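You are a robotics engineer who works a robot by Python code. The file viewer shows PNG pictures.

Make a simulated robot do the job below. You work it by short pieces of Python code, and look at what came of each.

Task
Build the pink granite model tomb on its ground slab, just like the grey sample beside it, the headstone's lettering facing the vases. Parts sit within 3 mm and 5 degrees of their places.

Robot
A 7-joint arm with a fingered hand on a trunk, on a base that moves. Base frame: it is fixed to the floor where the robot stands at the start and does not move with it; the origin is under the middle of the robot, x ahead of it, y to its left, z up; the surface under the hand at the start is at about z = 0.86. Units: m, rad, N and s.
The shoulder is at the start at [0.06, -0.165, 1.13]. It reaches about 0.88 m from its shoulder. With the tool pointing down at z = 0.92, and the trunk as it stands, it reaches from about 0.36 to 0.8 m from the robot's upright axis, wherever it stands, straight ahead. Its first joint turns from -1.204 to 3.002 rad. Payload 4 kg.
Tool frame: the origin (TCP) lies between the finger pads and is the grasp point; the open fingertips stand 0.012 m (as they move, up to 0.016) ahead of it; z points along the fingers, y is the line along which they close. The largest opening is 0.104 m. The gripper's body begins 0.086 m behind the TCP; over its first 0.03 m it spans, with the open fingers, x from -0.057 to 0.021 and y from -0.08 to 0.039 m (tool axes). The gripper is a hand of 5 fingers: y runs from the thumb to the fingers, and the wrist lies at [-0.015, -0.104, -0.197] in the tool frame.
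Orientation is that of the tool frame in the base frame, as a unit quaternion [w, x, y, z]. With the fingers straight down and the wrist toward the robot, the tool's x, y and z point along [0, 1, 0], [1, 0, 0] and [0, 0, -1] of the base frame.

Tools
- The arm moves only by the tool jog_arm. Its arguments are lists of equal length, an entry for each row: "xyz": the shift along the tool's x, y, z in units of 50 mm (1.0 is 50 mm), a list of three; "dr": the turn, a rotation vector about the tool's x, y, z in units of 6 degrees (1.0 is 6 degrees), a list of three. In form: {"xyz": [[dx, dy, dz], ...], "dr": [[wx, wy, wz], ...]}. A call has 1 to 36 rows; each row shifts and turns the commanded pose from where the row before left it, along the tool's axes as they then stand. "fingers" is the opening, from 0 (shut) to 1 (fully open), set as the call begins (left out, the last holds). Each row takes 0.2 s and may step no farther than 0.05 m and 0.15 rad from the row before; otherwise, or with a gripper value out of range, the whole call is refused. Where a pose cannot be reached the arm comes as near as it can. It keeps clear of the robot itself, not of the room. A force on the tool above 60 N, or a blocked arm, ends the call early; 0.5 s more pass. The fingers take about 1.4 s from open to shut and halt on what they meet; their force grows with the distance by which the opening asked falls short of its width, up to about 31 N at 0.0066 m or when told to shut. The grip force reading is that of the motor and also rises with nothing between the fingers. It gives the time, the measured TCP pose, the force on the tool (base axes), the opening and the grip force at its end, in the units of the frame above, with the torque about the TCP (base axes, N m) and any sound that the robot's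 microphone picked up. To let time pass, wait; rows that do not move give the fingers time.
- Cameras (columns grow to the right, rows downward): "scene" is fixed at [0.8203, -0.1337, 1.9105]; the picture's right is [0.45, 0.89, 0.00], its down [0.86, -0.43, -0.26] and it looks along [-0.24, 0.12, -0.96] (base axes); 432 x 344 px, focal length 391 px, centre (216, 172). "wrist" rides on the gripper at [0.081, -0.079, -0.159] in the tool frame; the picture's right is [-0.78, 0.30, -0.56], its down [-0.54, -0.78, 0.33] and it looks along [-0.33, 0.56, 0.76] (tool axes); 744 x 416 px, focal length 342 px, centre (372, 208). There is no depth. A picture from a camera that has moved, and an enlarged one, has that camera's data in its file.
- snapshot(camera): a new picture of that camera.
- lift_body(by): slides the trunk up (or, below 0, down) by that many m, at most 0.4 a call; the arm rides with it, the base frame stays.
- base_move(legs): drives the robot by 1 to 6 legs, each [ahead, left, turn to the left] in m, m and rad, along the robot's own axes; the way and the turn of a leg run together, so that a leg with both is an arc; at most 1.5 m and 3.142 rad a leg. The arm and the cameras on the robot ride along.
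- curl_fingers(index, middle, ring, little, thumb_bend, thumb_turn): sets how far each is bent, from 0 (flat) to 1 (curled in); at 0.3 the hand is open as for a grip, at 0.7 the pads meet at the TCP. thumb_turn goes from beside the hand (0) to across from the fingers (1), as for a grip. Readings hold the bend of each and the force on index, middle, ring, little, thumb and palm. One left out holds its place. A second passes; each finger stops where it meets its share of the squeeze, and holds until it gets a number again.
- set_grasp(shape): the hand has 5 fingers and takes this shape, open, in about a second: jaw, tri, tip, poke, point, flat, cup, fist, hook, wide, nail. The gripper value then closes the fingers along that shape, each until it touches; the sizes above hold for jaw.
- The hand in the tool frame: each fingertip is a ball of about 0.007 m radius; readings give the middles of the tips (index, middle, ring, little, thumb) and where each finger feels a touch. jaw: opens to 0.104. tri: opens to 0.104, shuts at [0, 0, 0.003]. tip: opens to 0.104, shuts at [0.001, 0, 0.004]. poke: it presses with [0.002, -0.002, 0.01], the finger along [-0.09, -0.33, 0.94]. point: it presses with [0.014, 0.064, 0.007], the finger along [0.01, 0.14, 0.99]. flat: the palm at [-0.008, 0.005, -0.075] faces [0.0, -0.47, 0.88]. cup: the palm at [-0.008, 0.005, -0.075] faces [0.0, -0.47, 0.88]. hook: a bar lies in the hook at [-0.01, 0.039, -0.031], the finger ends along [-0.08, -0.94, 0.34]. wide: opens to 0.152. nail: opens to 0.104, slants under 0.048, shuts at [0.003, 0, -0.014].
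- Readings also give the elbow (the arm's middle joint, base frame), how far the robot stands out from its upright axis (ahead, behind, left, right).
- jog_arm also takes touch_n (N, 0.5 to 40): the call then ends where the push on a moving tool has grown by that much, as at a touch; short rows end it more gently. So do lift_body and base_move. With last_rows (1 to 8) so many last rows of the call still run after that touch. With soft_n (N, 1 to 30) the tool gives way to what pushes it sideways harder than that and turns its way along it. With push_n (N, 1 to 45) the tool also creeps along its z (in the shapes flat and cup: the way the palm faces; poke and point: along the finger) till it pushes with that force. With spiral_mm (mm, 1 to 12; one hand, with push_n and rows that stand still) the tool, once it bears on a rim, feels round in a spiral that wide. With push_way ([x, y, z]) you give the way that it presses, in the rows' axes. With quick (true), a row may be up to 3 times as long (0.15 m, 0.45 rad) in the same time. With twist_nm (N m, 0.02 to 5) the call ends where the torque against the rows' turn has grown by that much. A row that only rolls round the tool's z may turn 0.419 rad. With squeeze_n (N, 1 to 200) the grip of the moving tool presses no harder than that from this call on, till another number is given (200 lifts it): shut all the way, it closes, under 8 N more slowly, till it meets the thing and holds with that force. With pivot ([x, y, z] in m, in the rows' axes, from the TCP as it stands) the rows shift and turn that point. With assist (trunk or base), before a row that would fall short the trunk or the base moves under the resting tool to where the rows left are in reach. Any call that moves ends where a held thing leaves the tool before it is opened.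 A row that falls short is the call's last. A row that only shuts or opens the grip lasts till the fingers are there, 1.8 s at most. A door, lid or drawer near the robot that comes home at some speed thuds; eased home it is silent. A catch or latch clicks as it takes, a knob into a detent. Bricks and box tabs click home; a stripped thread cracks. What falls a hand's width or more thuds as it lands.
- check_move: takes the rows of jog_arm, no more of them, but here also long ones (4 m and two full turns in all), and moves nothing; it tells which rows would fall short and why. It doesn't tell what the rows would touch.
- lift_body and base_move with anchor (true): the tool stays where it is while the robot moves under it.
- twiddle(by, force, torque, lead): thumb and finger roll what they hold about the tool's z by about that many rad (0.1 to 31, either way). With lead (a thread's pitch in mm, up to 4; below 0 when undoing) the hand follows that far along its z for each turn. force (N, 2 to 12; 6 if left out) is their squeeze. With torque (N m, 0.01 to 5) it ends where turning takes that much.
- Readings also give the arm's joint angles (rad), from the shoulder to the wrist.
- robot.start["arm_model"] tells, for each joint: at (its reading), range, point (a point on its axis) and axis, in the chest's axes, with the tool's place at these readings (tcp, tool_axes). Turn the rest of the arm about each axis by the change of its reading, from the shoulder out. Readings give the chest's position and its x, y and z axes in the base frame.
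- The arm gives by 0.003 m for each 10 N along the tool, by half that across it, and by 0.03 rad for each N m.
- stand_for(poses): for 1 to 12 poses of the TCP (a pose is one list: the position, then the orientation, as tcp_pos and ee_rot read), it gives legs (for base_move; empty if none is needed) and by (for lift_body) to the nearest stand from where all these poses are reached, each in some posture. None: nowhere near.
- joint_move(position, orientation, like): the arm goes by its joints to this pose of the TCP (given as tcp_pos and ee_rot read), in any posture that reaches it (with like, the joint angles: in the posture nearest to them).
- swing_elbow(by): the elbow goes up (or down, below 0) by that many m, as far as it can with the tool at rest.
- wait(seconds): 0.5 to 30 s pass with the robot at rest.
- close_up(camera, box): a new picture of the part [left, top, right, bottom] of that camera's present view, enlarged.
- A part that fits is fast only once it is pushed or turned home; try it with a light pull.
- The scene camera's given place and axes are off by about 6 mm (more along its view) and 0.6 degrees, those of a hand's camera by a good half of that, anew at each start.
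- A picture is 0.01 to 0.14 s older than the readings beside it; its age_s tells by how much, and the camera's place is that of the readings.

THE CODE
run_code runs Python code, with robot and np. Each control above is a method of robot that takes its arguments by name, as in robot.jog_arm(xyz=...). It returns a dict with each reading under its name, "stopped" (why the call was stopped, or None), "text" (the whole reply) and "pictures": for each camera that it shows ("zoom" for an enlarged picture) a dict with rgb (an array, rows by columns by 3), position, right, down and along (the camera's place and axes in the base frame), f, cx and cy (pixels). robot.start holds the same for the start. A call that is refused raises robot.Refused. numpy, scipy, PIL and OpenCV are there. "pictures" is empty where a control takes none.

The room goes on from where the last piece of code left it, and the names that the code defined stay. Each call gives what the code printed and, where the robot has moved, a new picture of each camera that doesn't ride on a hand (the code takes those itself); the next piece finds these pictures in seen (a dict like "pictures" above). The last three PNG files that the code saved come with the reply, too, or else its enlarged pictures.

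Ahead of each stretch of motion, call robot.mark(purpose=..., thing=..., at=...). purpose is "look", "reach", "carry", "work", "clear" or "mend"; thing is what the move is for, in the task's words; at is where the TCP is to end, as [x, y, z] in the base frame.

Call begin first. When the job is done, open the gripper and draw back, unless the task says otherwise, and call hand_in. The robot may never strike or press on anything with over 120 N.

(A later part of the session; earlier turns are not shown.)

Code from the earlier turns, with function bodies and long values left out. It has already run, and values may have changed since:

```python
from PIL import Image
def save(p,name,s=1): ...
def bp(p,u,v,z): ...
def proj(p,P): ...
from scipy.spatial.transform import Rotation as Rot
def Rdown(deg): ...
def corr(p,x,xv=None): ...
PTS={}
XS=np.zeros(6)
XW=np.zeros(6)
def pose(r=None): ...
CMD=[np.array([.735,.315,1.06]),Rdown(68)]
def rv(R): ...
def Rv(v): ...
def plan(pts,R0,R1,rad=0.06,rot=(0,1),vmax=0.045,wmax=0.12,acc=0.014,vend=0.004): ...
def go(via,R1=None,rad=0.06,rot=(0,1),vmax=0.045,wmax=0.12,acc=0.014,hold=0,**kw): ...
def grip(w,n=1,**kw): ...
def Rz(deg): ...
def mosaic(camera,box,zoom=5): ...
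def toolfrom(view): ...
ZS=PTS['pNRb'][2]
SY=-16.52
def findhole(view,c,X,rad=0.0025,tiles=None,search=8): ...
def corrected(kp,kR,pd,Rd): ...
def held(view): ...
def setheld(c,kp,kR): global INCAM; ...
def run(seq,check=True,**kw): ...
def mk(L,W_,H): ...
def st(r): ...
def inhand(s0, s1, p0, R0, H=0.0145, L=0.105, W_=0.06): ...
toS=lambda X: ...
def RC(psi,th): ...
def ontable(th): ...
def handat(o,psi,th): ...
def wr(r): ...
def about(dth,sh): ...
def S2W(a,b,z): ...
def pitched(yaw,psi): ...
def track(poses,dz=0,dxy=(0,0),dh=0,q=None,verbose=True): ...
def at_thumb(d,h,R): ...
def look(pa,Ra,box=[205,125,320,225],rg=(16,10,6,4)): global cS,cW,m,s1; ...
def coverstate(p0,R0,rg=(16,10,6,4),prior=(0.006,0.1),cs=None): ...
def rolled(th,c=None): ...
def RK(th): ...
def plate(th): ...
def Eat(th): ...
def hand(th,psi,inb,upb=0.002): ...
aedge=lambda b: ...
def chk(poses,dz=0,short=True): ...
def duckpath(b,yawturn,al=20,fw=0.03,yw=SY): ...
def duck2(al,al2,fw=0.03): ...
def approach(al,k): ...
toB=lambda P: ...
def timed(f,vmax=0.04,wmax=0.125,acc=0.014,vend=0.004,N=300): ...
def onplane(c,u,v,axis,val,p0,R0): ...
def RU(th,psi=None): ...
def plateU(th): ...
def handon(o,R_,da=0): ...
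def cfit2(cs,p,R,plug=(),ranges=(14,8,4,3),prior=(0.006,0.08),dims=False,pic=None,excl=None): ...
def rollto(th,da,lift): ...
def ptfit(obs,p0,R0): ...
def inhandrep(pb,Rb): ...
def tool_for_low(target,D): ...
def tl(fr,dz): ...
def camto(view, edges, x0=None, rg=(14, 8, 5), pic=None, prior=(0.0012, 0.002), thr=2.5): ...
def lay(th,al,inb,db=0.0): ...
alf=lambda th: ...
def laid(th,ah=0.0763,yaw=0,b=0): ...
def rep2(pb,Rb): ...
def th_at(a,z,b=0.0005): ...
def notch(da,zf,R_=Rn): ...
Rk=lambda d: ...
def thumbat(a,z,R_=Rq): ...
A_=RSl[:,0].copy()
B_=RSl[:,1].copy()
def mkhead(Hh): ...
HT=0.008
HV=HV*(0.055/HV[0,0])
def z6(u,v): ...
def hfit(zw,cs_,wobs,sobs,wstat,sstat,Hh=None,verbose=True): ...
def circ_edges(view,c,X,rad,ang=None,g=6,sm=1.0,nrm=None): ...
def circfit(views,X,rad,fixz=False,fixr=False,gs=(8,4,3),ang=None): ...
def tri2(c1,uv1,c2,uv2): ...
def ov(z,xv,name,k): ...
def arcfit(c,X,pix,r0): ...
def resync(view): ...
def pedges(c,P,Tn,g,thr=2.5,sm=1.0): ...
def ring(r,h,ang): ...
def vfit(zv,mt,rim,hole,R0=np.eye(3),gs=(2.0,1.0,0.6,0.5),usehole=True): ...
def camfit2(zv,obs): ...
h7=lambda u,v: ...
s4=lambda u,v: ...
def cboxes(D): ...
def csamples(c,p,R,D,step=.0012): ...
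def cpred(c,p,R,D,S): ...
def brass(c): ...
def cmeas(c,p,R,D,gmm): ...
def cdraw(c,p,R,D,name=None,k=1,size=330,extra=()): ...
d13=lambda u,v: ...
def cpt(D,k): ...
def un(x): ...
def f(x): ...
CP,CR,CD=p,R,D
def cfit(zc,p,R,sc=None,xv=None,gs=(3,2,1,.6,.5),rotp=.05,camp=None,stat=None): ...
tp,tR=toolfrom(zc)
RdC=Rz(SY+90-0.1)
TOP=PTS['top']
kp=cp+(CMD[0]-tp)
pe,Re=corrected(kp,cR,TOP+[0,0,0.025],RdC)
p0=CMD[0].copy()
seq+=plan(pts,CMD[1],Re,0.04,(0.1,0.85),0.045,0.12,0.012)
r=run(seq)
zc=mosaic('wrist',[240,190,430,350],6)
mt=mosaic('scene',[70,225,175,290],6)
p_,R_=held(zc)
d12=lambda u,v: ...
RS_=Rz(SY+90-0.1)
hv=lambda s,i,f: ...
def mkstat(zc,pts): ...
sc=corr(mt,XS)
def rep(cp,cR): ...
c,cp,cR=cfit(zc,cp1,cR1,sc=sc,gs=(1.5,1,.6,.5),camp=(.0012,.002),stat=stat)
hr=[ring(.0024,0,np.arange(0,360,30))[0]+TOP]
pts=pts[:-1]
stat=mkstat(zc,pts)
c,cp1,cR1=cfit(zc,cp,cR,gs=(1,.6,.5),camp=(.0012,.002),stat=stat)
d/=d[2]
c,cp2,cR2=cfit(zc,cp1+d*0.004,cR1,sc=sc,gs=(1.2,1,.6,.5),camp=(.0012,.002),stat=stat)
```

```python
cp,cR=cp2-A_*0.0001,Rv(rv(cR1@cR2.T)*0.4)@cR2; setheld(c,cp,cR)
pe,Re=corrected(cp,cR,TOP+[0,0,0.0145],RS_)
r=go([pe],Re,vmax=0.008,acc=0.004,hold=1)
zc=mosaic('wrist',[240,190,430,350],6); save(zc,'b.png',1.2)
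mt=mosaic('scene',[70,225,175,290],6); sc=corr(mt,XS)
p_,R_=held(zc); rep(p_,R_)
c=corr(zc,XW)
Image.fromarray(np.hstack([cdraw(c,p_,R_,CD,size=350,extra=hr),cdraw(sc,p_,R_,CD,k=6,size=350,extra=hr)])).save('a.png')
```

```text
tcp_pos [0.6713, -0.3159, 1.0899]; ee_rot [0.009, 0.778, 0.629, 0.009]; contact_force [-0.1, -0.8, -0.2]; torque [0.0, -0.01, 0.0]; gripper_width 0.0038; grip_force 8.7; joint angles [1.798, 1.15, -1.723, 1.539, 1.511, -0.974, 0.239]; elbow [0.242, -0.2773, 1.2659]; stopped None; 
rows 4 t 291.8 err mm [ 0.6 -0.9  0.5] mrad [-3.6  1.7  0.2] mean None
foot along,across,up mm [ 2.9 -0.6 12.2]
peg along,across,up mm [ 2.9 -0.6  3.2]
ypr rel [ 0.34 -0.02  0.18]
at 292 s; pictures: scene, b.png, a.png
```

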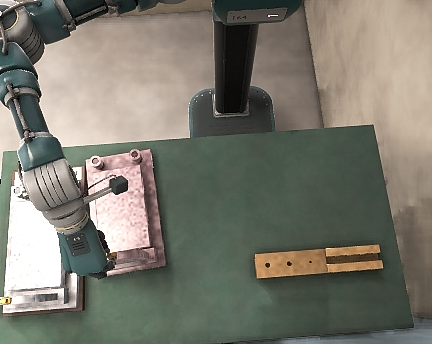

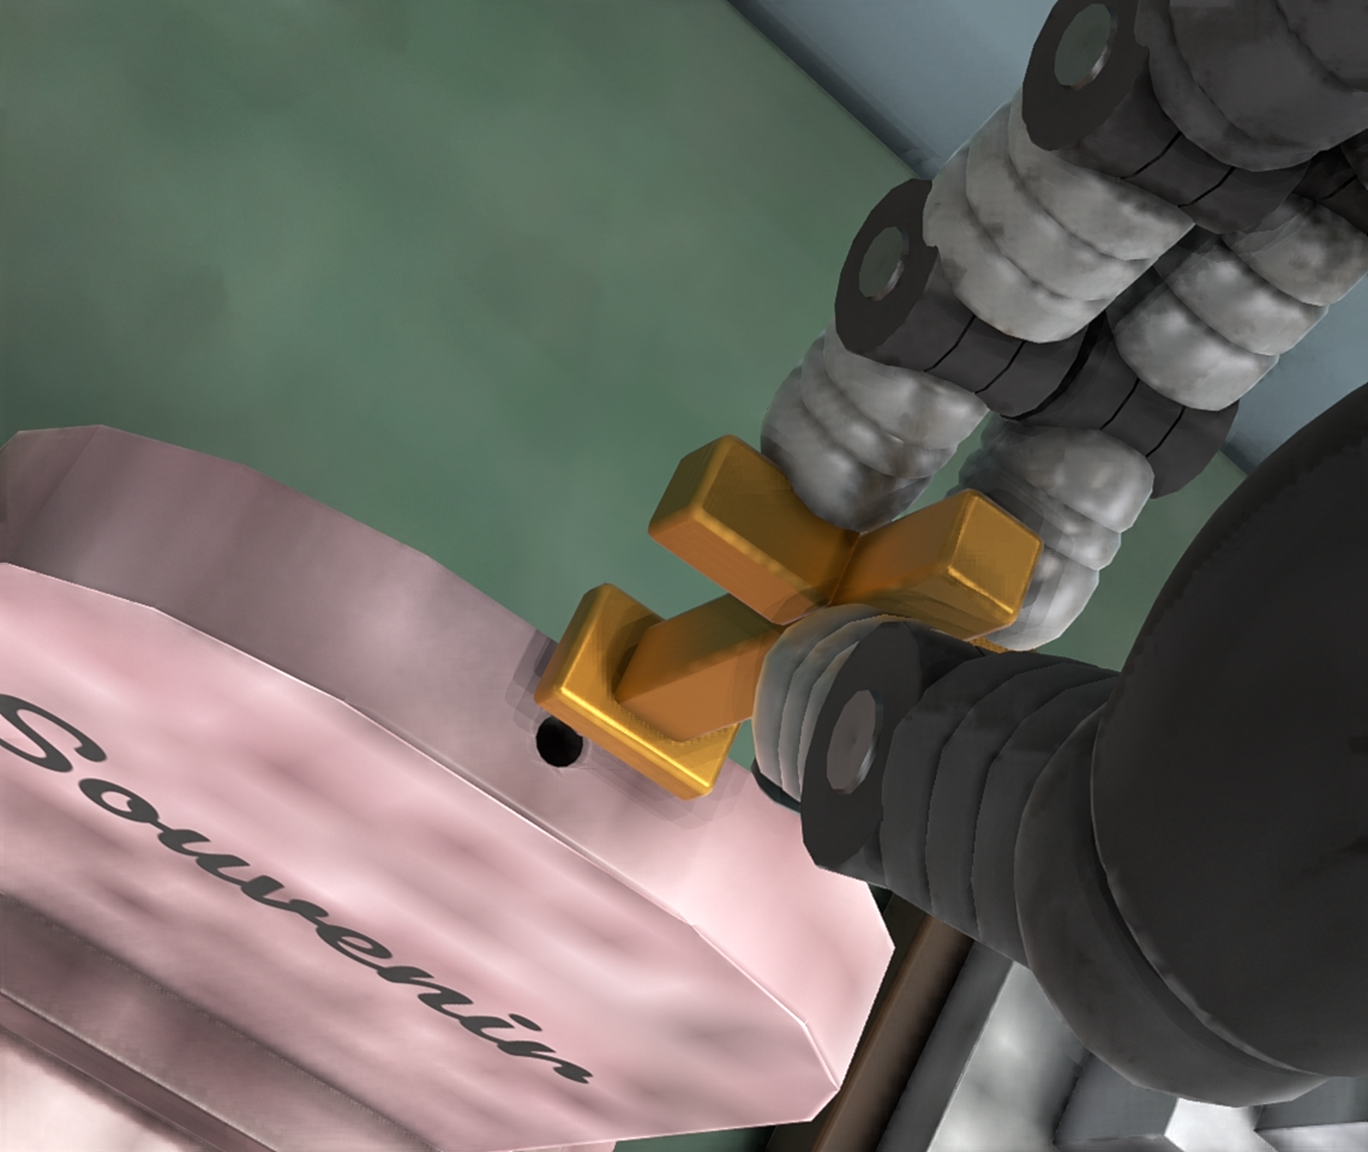

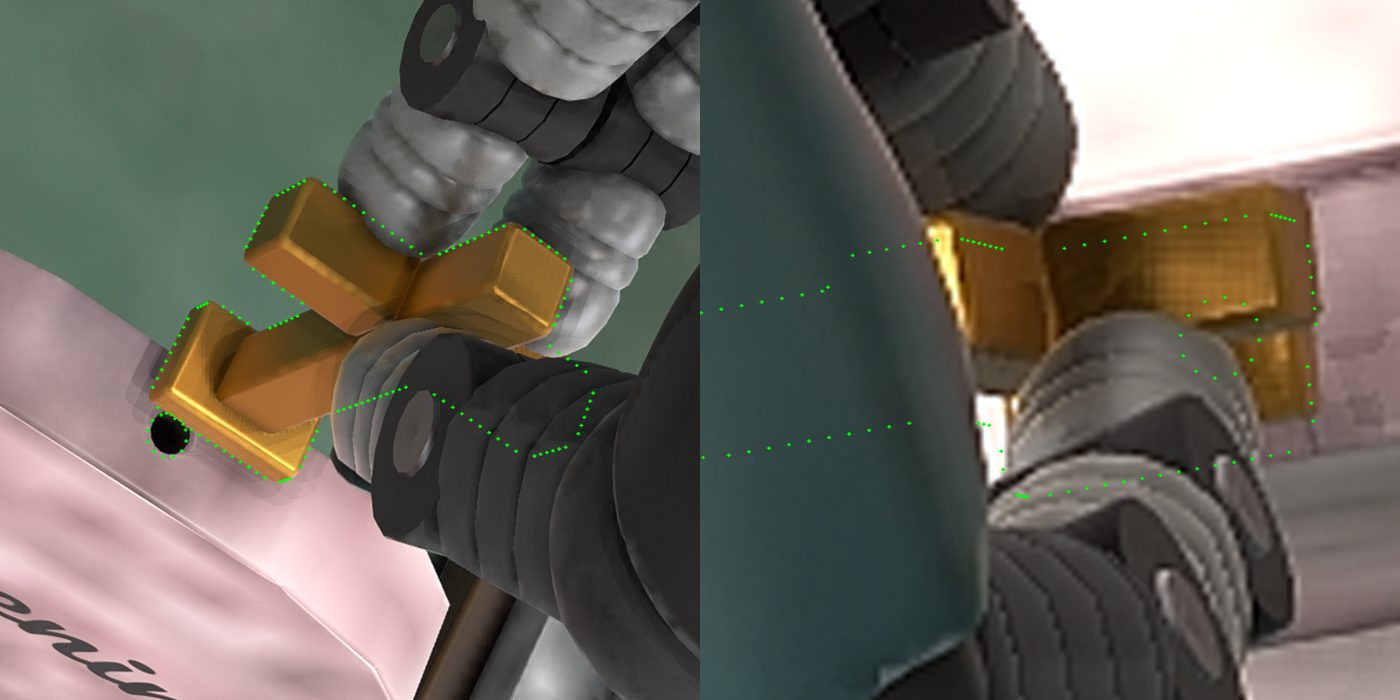

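```python
pts=[(hv(1,2,1),d12(155,607),4),(hv(-1,3,1),d12(693,926),4),(hv(-1,2,1),d12(805,1022),3),(hv(-1,1,1),d12(838,1087),3),(hv(-1,0,1),d12(811,1119),3),(hv(1,0,-1),d12(18,431),3),(hv(1,1,-1),d12(102,424),3),(hv(1,2,-1),d12(252,467),3),(hv(1,3,-1),d12(426,553),4)]
hu=np.array(d12(559.3,741.5))
stat=lambda c: np.concatenate([(proj(c,TOP)-hu)/0.6]+[(proj(c,X)-uv)/sg for X,uv,sg in pts])
d=c['position']-p_; d/=d[2]
c,cp,cR=cfit(zc,p_+d*0.003,R_,sc=sc,gs=(1.5,1,.6,.5),camp=(.0012,.002),stat=stat); rep(cp,cR); print(stat(c).round(1))
Image.fromarray(np.hstack([cdraw(c,cp,cR,CD,size=350,extra=hr),cdraw(sc,cp,cR,CD,k=6,size=350,extra=hr)])).save('a.png')
print(toS(pose()[0]),toS(toolfrom(zc)[0]),toS(CMD[0]))
```

```text
cross [ 0.6684 -0.3135  1.0494] ypr [73.15 -0.08  0.07] n [73, 37] mad [np.float64(0.41), np.float64(0.29)] sd [0.1 0.1 0.3 2.1 2.1 4.2] cam [-1.1  1.2  2.1  0.9 -0.9 -1.4]
foot along,across,up mm [ 1.6  0.3 14.3]
peg along,across,up mm [1.6 0.3 5.3]
ypr rel [ 0.11 -0.08  0.07]
[ 0.  -0.8  0.4  0.4 -0.1  0.2 -0.7  0.3 -0.4  0.9 -0.2  0.6  0.3 -0.2  0.2  0.3 -0.8 -0.3 -0.1  0.1]
[ 0.1374 -0.0007  1.0899] [ 0.1374 -0.0013  1.0895] [ 0.1366 -0.      1.0894]
at 292 s; pictures: a.png
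```

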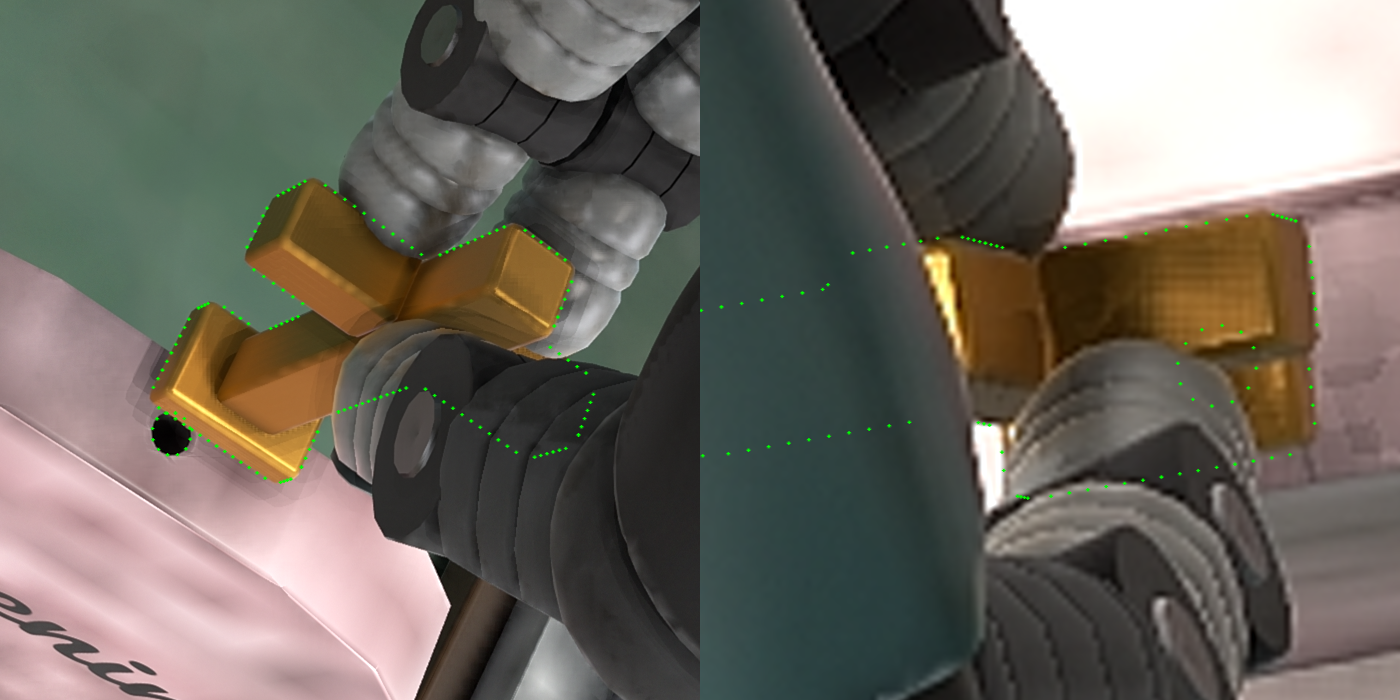

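```python
setheld(c,cp,cR)
p1=CMD[0]-A_*0.0016-B_*0.0003; R1=CMD[1].copy()
seq=[(p1-[0,0,d],R1) for d in (0.0015,0.003,0.0045,0.006,0.008,0.0105,0.013,0.015,0.017)]
r=run(seq,touch_n=2.0); print(r.get('touch'))
zc=mosaic('wrist',[240,190,430,350],6); save(zc,'b.png',1.2)
mt=mosaic('scene',[70,225,175,290],6); sc=corr(mt,XS)
p_,R_=held(zc); rep(p_,R_)
c=corr(zc,XW)
Image.fromarray(np.hstack([cdraw(c,p_,R_,CD,size=350,extra=hr),cdraw(sc,p_,R_,CD,k=6,size=350,extra=hr)])).save('a.png')
```

```text
tcp_pos [0.6689, -0.315, 1.0766]; ee_rot [0.009, 0.778, 0.629, 0.009]; contact_force [-0.5, 0.0, 1.1]; torque [0.02, 0.02, -0.01]; gripper_width 0.0036; grip_force 9.3; joint angles [1.768, 1.157, -1.724, 1.55, 1.496, -0.944, 0.246]; elbow [0.2403, -0.2794, 1.2613]; stopped stopped in row 9: the force on the tool changed by as much as was asked; the commanded pose now lies on the row's line, as far along as the tool got; 
rows 9 t 294.4 err mm [-0.2 -0.2  0. ] mrad [-3.6  1.7  0.2] mean None
[[0.0082, 0.003, 0.0039], [-0.0096, 0.0008, 0.0034], None, None, [0.0001, -0.006, 0.0025]]
foot along,across,up mm [ 0.3 -1.6 -2.3]
peg along,across,up mm [  0.2  -1.6 -11.3]
ypr rel [0.21 0.04 0.14]
at 294 s; pictures: scene, b.png, a.png
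```

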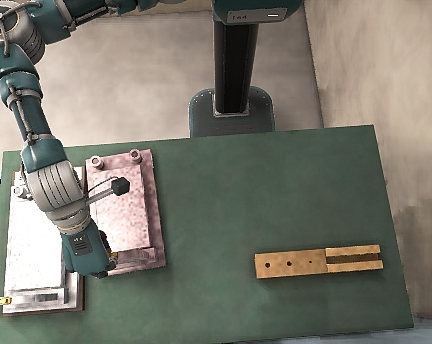

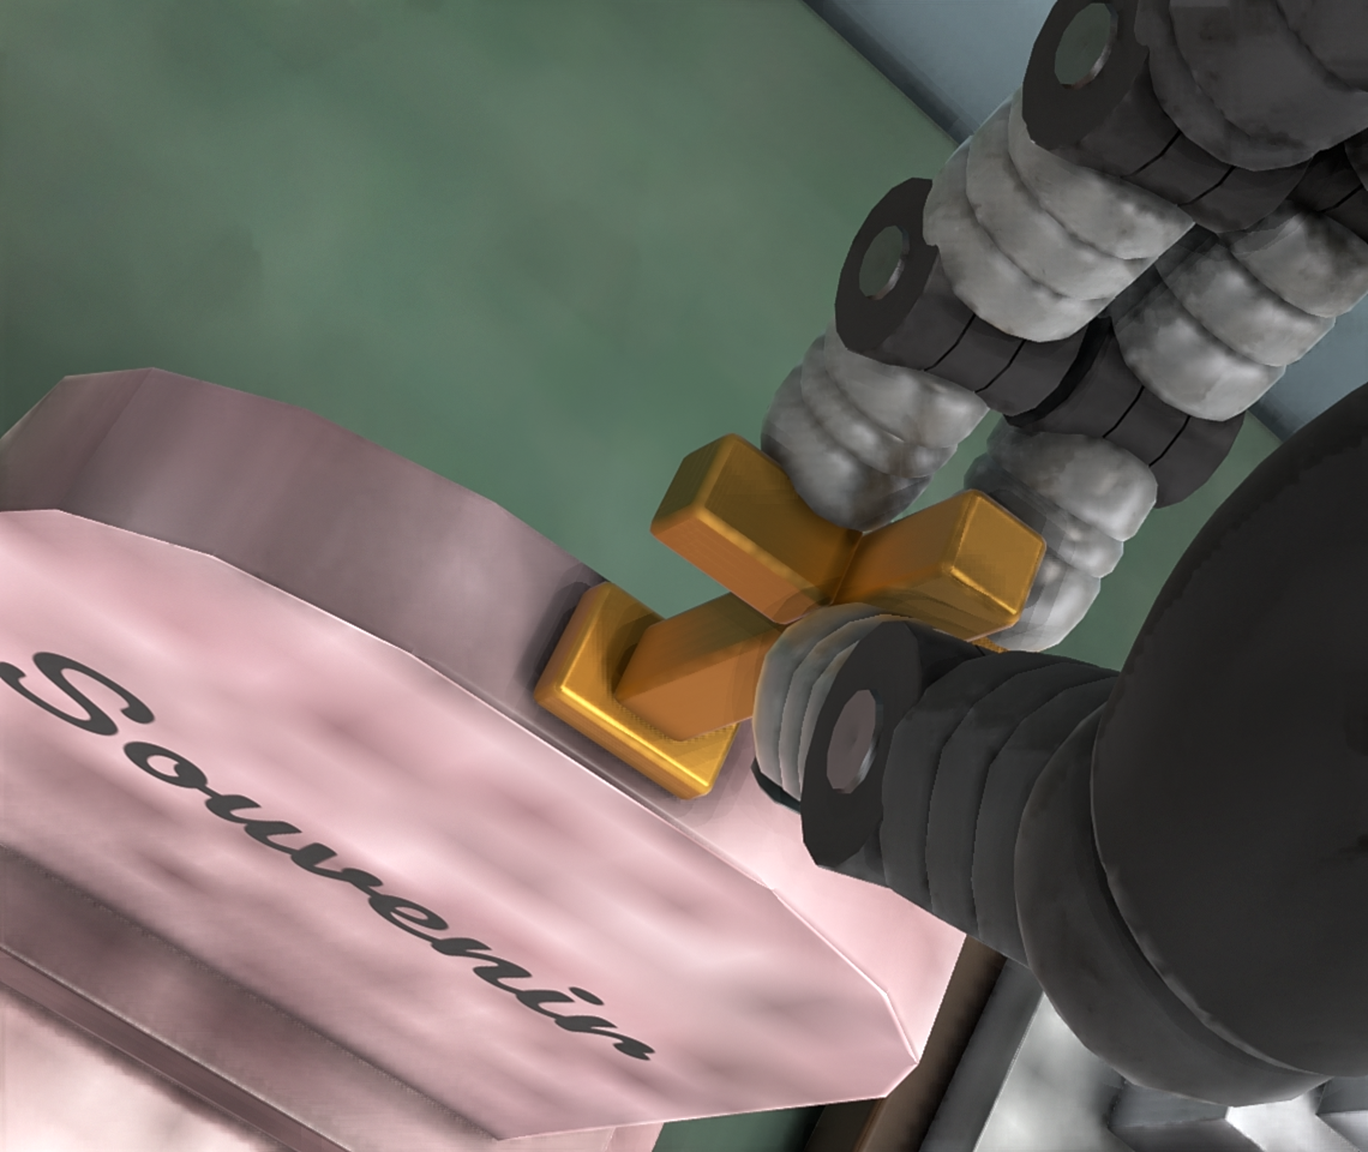

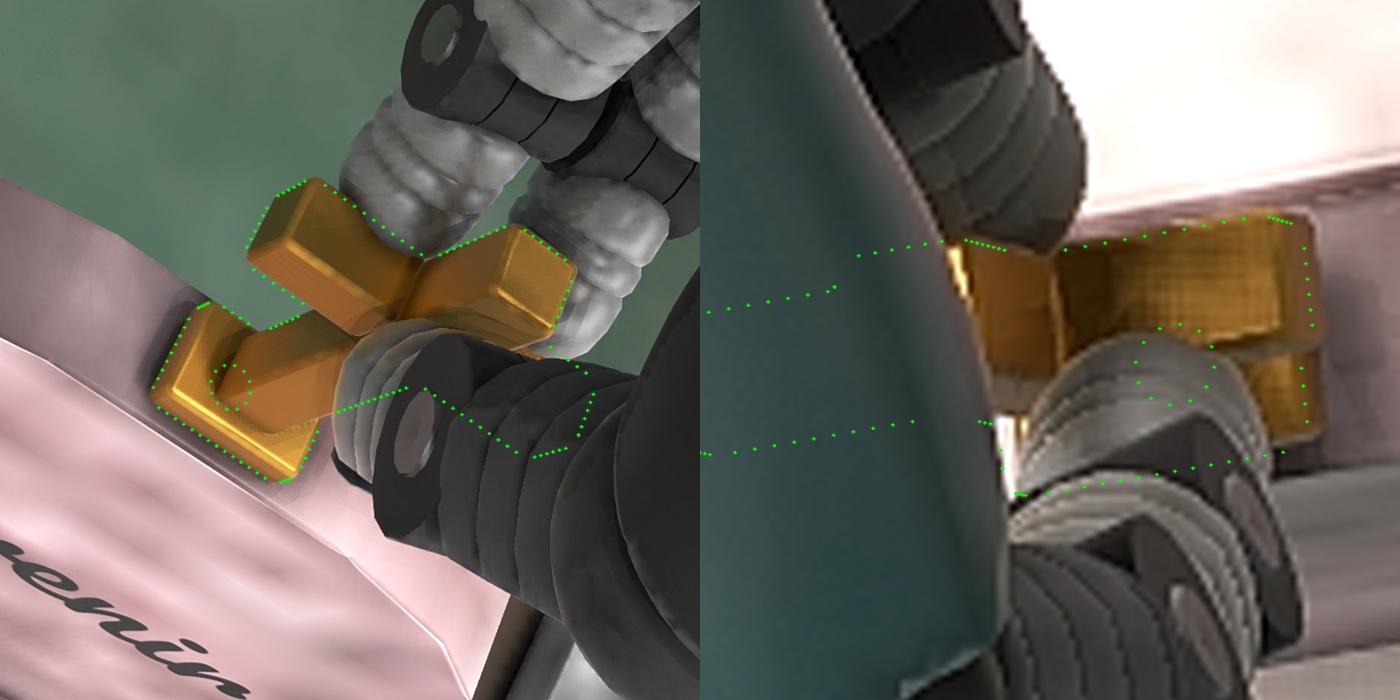

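```python
robot.mark(purpose='clear',thing='cross',at=(CMD[0]+[0,0,0.06]).tolist())
r=grip(0.34,1)
zc=mosaic('wrist',[240,190,430,350],6); save(zc,'b.png',1.2)
mt=mosaic('scene',[70,225,175,290],6); sc=corr(mt,XS)
pts=[(hv(1,1,1),d12(57,510),3),(hv(1,2,1),d12(214,556),4),(hv(1,3,1),d12(412,655),4),(hv(-1,3,1),d12(772,889),4),(hv(-1,2,1),d12(886,991),3),(hv(-1,1,1),d12(917,1060),3),(hv(-1,0,1),d12(885,1095),3),(hv(1,0,-1),d12(66,376),3),(hv(1,1,-1),d12(153,367),3),(hv(1,2,-1),d12(310,410),3),(hv(1,3,-1),d12(494,502),4)]
stat=lambda c: np.concatenate([(proj(c,X)-uv)/sg for X,uv,sg in pts])
c,cp,cR=cfit(zc,TOP-B_*0.0003,RS_,sc=sc,gs=(2.5,1.5,1,.6,.5),camp=(.0012,.002),stat=stat); rep(cp,cR); print(stat(c).round(1))
Image.fromarray(np.hstack([cdraw(c,cp,cR,CD,size=350),cdraw(sc,cp,cR,CD,k=6,size=350)])).save('a.png')
```

```text
tcp_pos [0.6689, -0.315, 1.0763]; ee_rot [0.009, 0.778, 0.629, 0.009]; contact_force [0.1, 0.7, -0.6]; gripper_width 0.033; grip_force 0.1; finger forces [0.1, 0.0, 0.1, 0.0, 0.1, 0.1]; fingertips [[0.0092, 0.0246, 0.0041], [-0.009, 0.0248, 0.0045], [-0.025, -0.0069, -0.0558], [-0.0361, -0.0079, -0.0619], [0.0002, -0.024, 0.003]]; stopped None; 
cross [ 0.6667 -0.3133  1.0354] ypr [73.38  0.1  -0.03] n [105, 53] mad [np.float64(0.36), np.float64(0.47)] sd [0.1 0.1 0.3 2.1 1.8 2.6] cam [ 0.1  1.7  3.   2.7  1.4 -2.3]
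foot along,across,up mm [-0.1  0.   0.3]
peg along,across,up mm [-0.1  0.  -8.7]
ypr rel [ 0.34  0.1  -0.03]
[ 0.5 -0.4  0.7 -0.2 -0.6 -0.9 -0.1  0.  -0.8 -0.2 -0.7  0.4 -0.2 -0.2  0.7 -0.5  1.1  0.   0.2 -0.4  0.  -0.4]
at 296 s; pictures: scene, b.png, a.png
```

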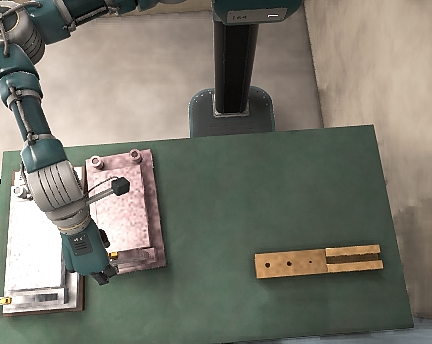

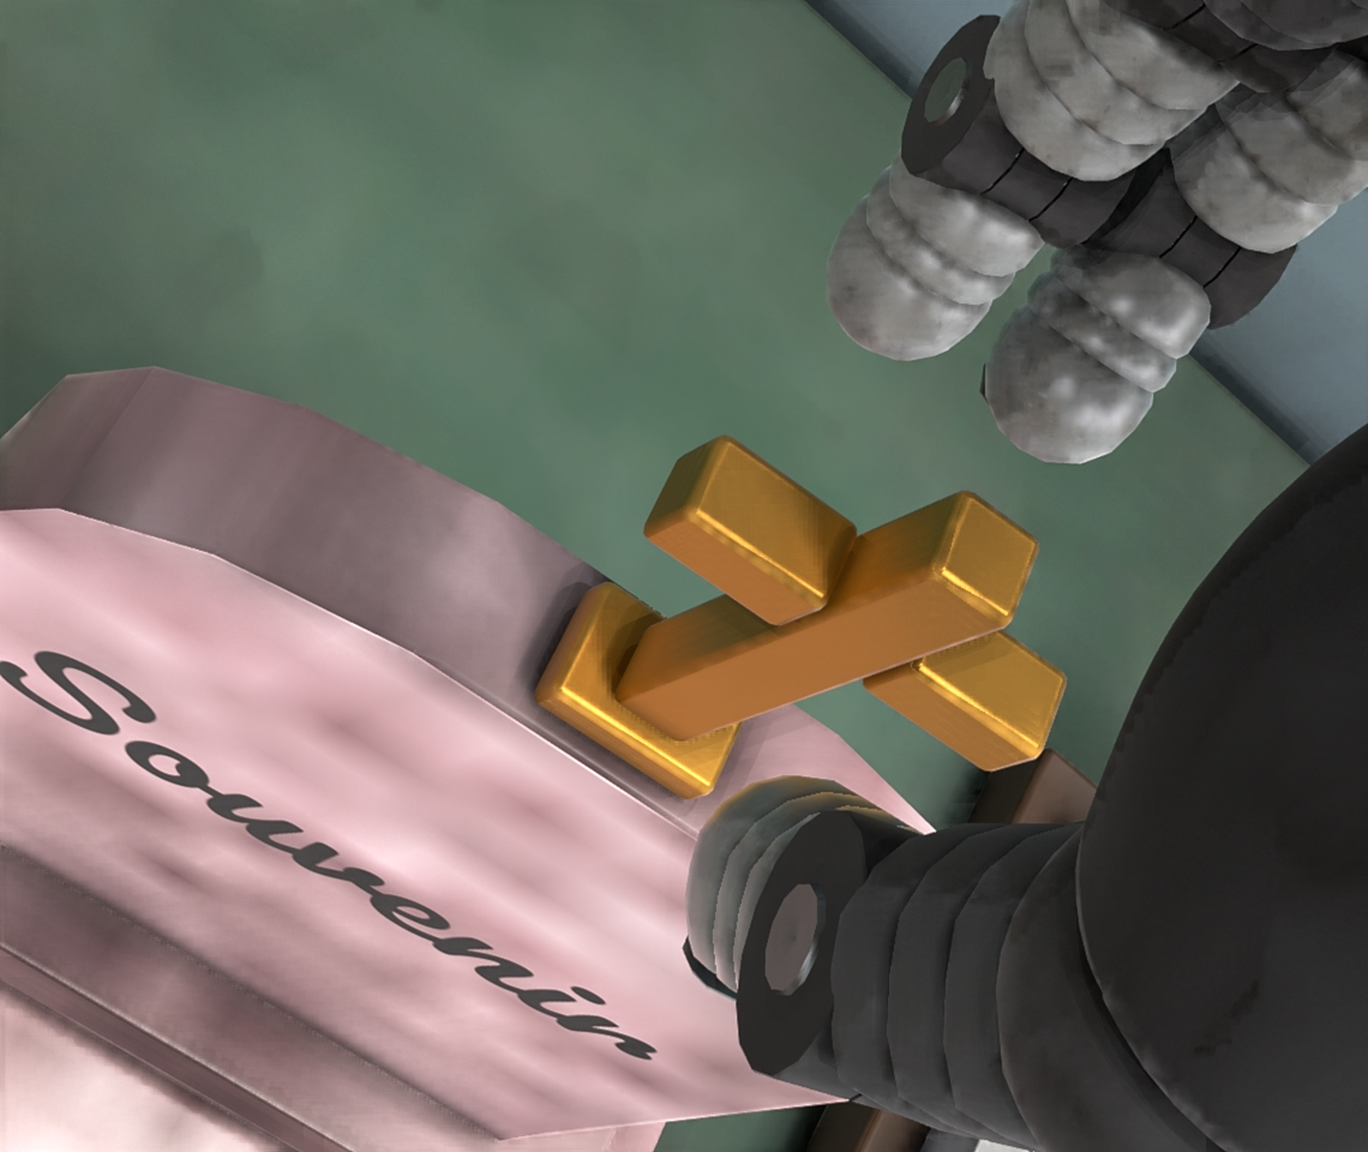

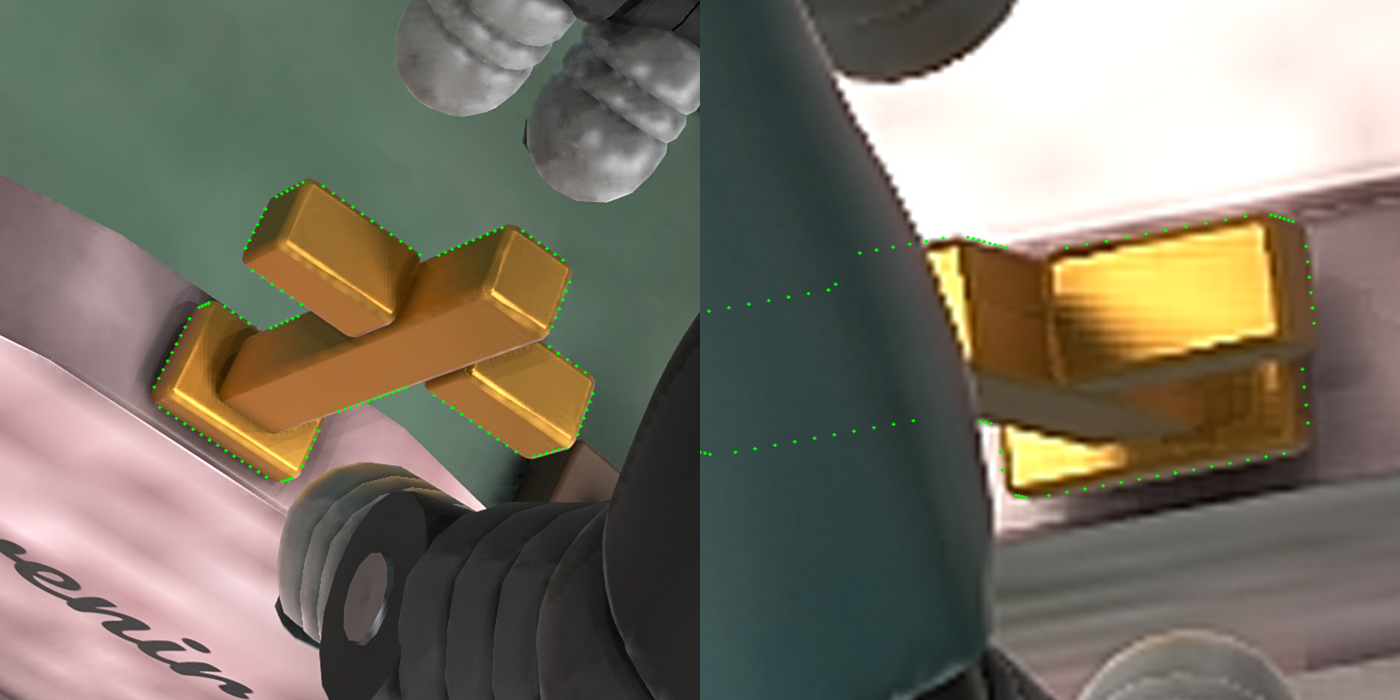

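```python
resync(zc); p0=CMD[0].copy(); end=np.array([0.72,0.0,1.13])
robot.mark(purpose='clear',thing='cross',at=end.tolist())
r=go([p0+[0,0,0.075],end],Rdown(-15),rad=0.035,rot=(0.3,1),acc=0.012,fingers=1.0)
full=mosaic('scene',[0,135,185,325],6); save(full,'a.png',1.25)
sc=corr(full,XS)
for n in('vh1','vh2'):
    Xh,rh=circfit([sc],PTS[n]+[0,0,.0445],0.0088,fixz=True,gs=(25,12,10)); q=Xh-PTS[n]; print(n,round(q@A_*1e3,1),round(q@B_*1e3,1))
S,uv=cmeas(sc,cp,cR,CD,1.0); print(len(S),np.median(abs(((cpred(sc,cp,cR,CD,S)-uv)*S[:,4:6]).sum(1))))
Image.fromarray(cdraw(sc,cp,cR,CD,k=4,size=350)).save('b.png')
```

```text
tcp_pos [0.719, -0.0007, 1.1318]; ee_rot [-0.003, 0.794, 0.608, 0.002]; contact_force [-0.8, 0.1, 0.1]; torque [-0.01, 0.01, -0.01]; gripper_width 0.1024; grip_force 0.2; joint angles [1.911, 0.641, -1.681, 1.925, 1.26, -1.307, 1.216]; elbow [0.3909, -0.2161, 1.3266]; stopped None; 
rows 12 t 299.2 err mm [-1.  -0.7  1.8] mrad [ 7.2  0.5 -2. ] mean None
circle [ 0.3967 -0.2865  0.9231] 0.0088 [45] mad 0.15
vh1 -0.2 0.3
circle [ 0.4266 -0.1862  0.9231] 0.0088 [45] mad 0.15
vh2 -0.7 1.0
60 0.49373784022690026
at 299 s; pictures: scene, a.png, b.png
```

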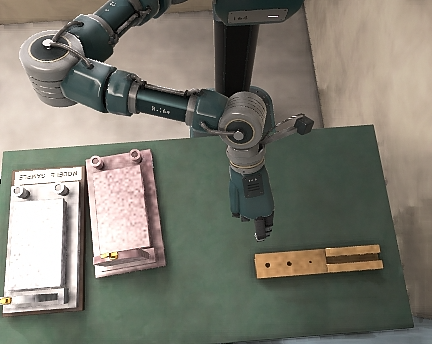

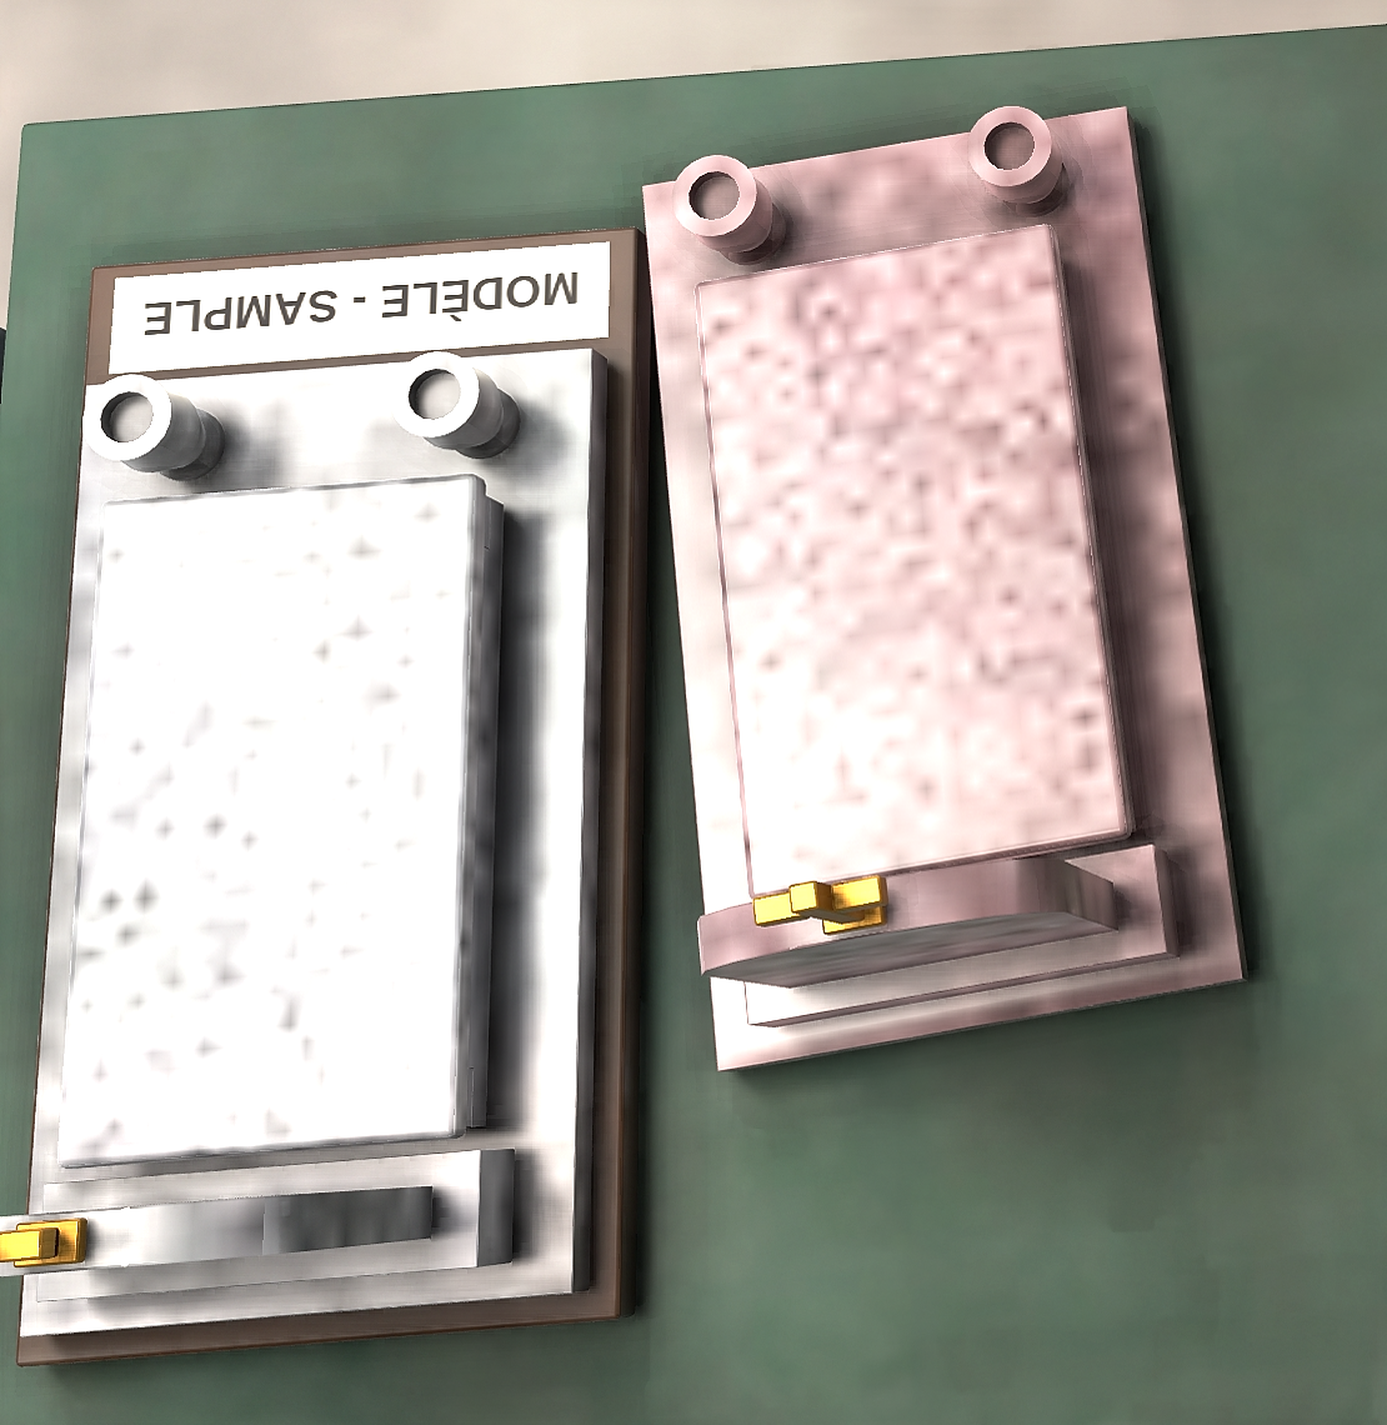

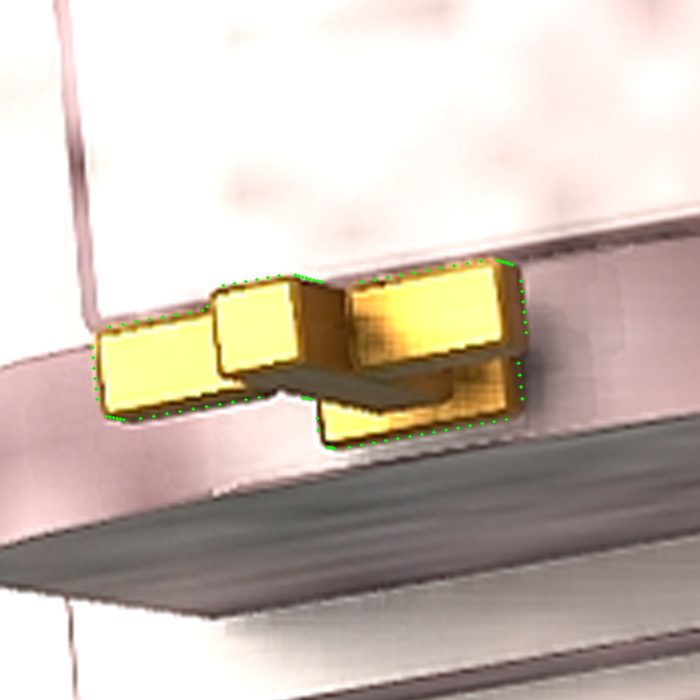

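```python
d125=lambda u,v:((u+.5)/1.25-.5,(v+.5)/1.25-.5)
def frame(cor,z):
    P=np.array([bp(sc,*d125(*q),z) for q in cor]); c0=P.mean(0); A=(P[1]+P[2]-P[0]-P[3]); L=np.linalg.norm(A)/2; A/=np.linalg.norm(A); B=np.cross([0,0,1],A); print(' slab size',round(L*1e3,1),round(float((P[0]+P[1]-P[2]-P[3])@B)*500,1))
    return lambda q,dz: np.round([(bp(sc,*d125(*q),z+dz)-c0)@A*1e3,(bp(sc,*d125(*q),z+dz)-c0)@B*1e3],1).tolist()
for nm,cor,z,cov,pl,vs in[('sample',[(592,349),(573,1291),(21,1336),(86,385)],ZS+0.012,[(477,475),(456,1137),(59,1166),(106,504)],[(481,1150),(477,1267)],[(434,395),(127,417)]),('pink',[(1126,106),(1242,978),(718,1070),(642,186)],ZS,[(1052,224),(1127,833),(749,896),(696,284)],[(1153,845),(1166,952)],[(1009,146),(713,195)])]:
    print(nm); F=frame(cor,z); C=[F(q,.036) for q in cov]; print(' cover',C,np.mean(C,0).round(1)); print(' plinth',[F(q,.03) for q in pl]); print(' vases',[F(q,.0445) for q in vs])
```

```text
sample
 slab size 321.1 180.6
 cover [[-108.4, 64.4], [109.3, 64.2], [108.6, -62.9], [-108.0, -61.8]] [0.4 1. ]
 plinth [[113.8, 70.1], [149.8, 69.9]]
 vases [[-135.5, 52.2], [-135.8, -52.2]]
pink
 slab size 319.3 179.6
 cover [[-107.0, 63.0], [108.7, 62.6], [107.7, -63.9], [-106.6, -63.3]] [ 0.7 -0.4]
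 plinth [[113.4, 69.8], [148.9, 69.6]]
 vases [[-135.4, 52.7], [-135.3, -52.2]]
at 299 s; pictures: none, as the robot has not moved
```

Request:
hand_in()

```text
Handed in.
```

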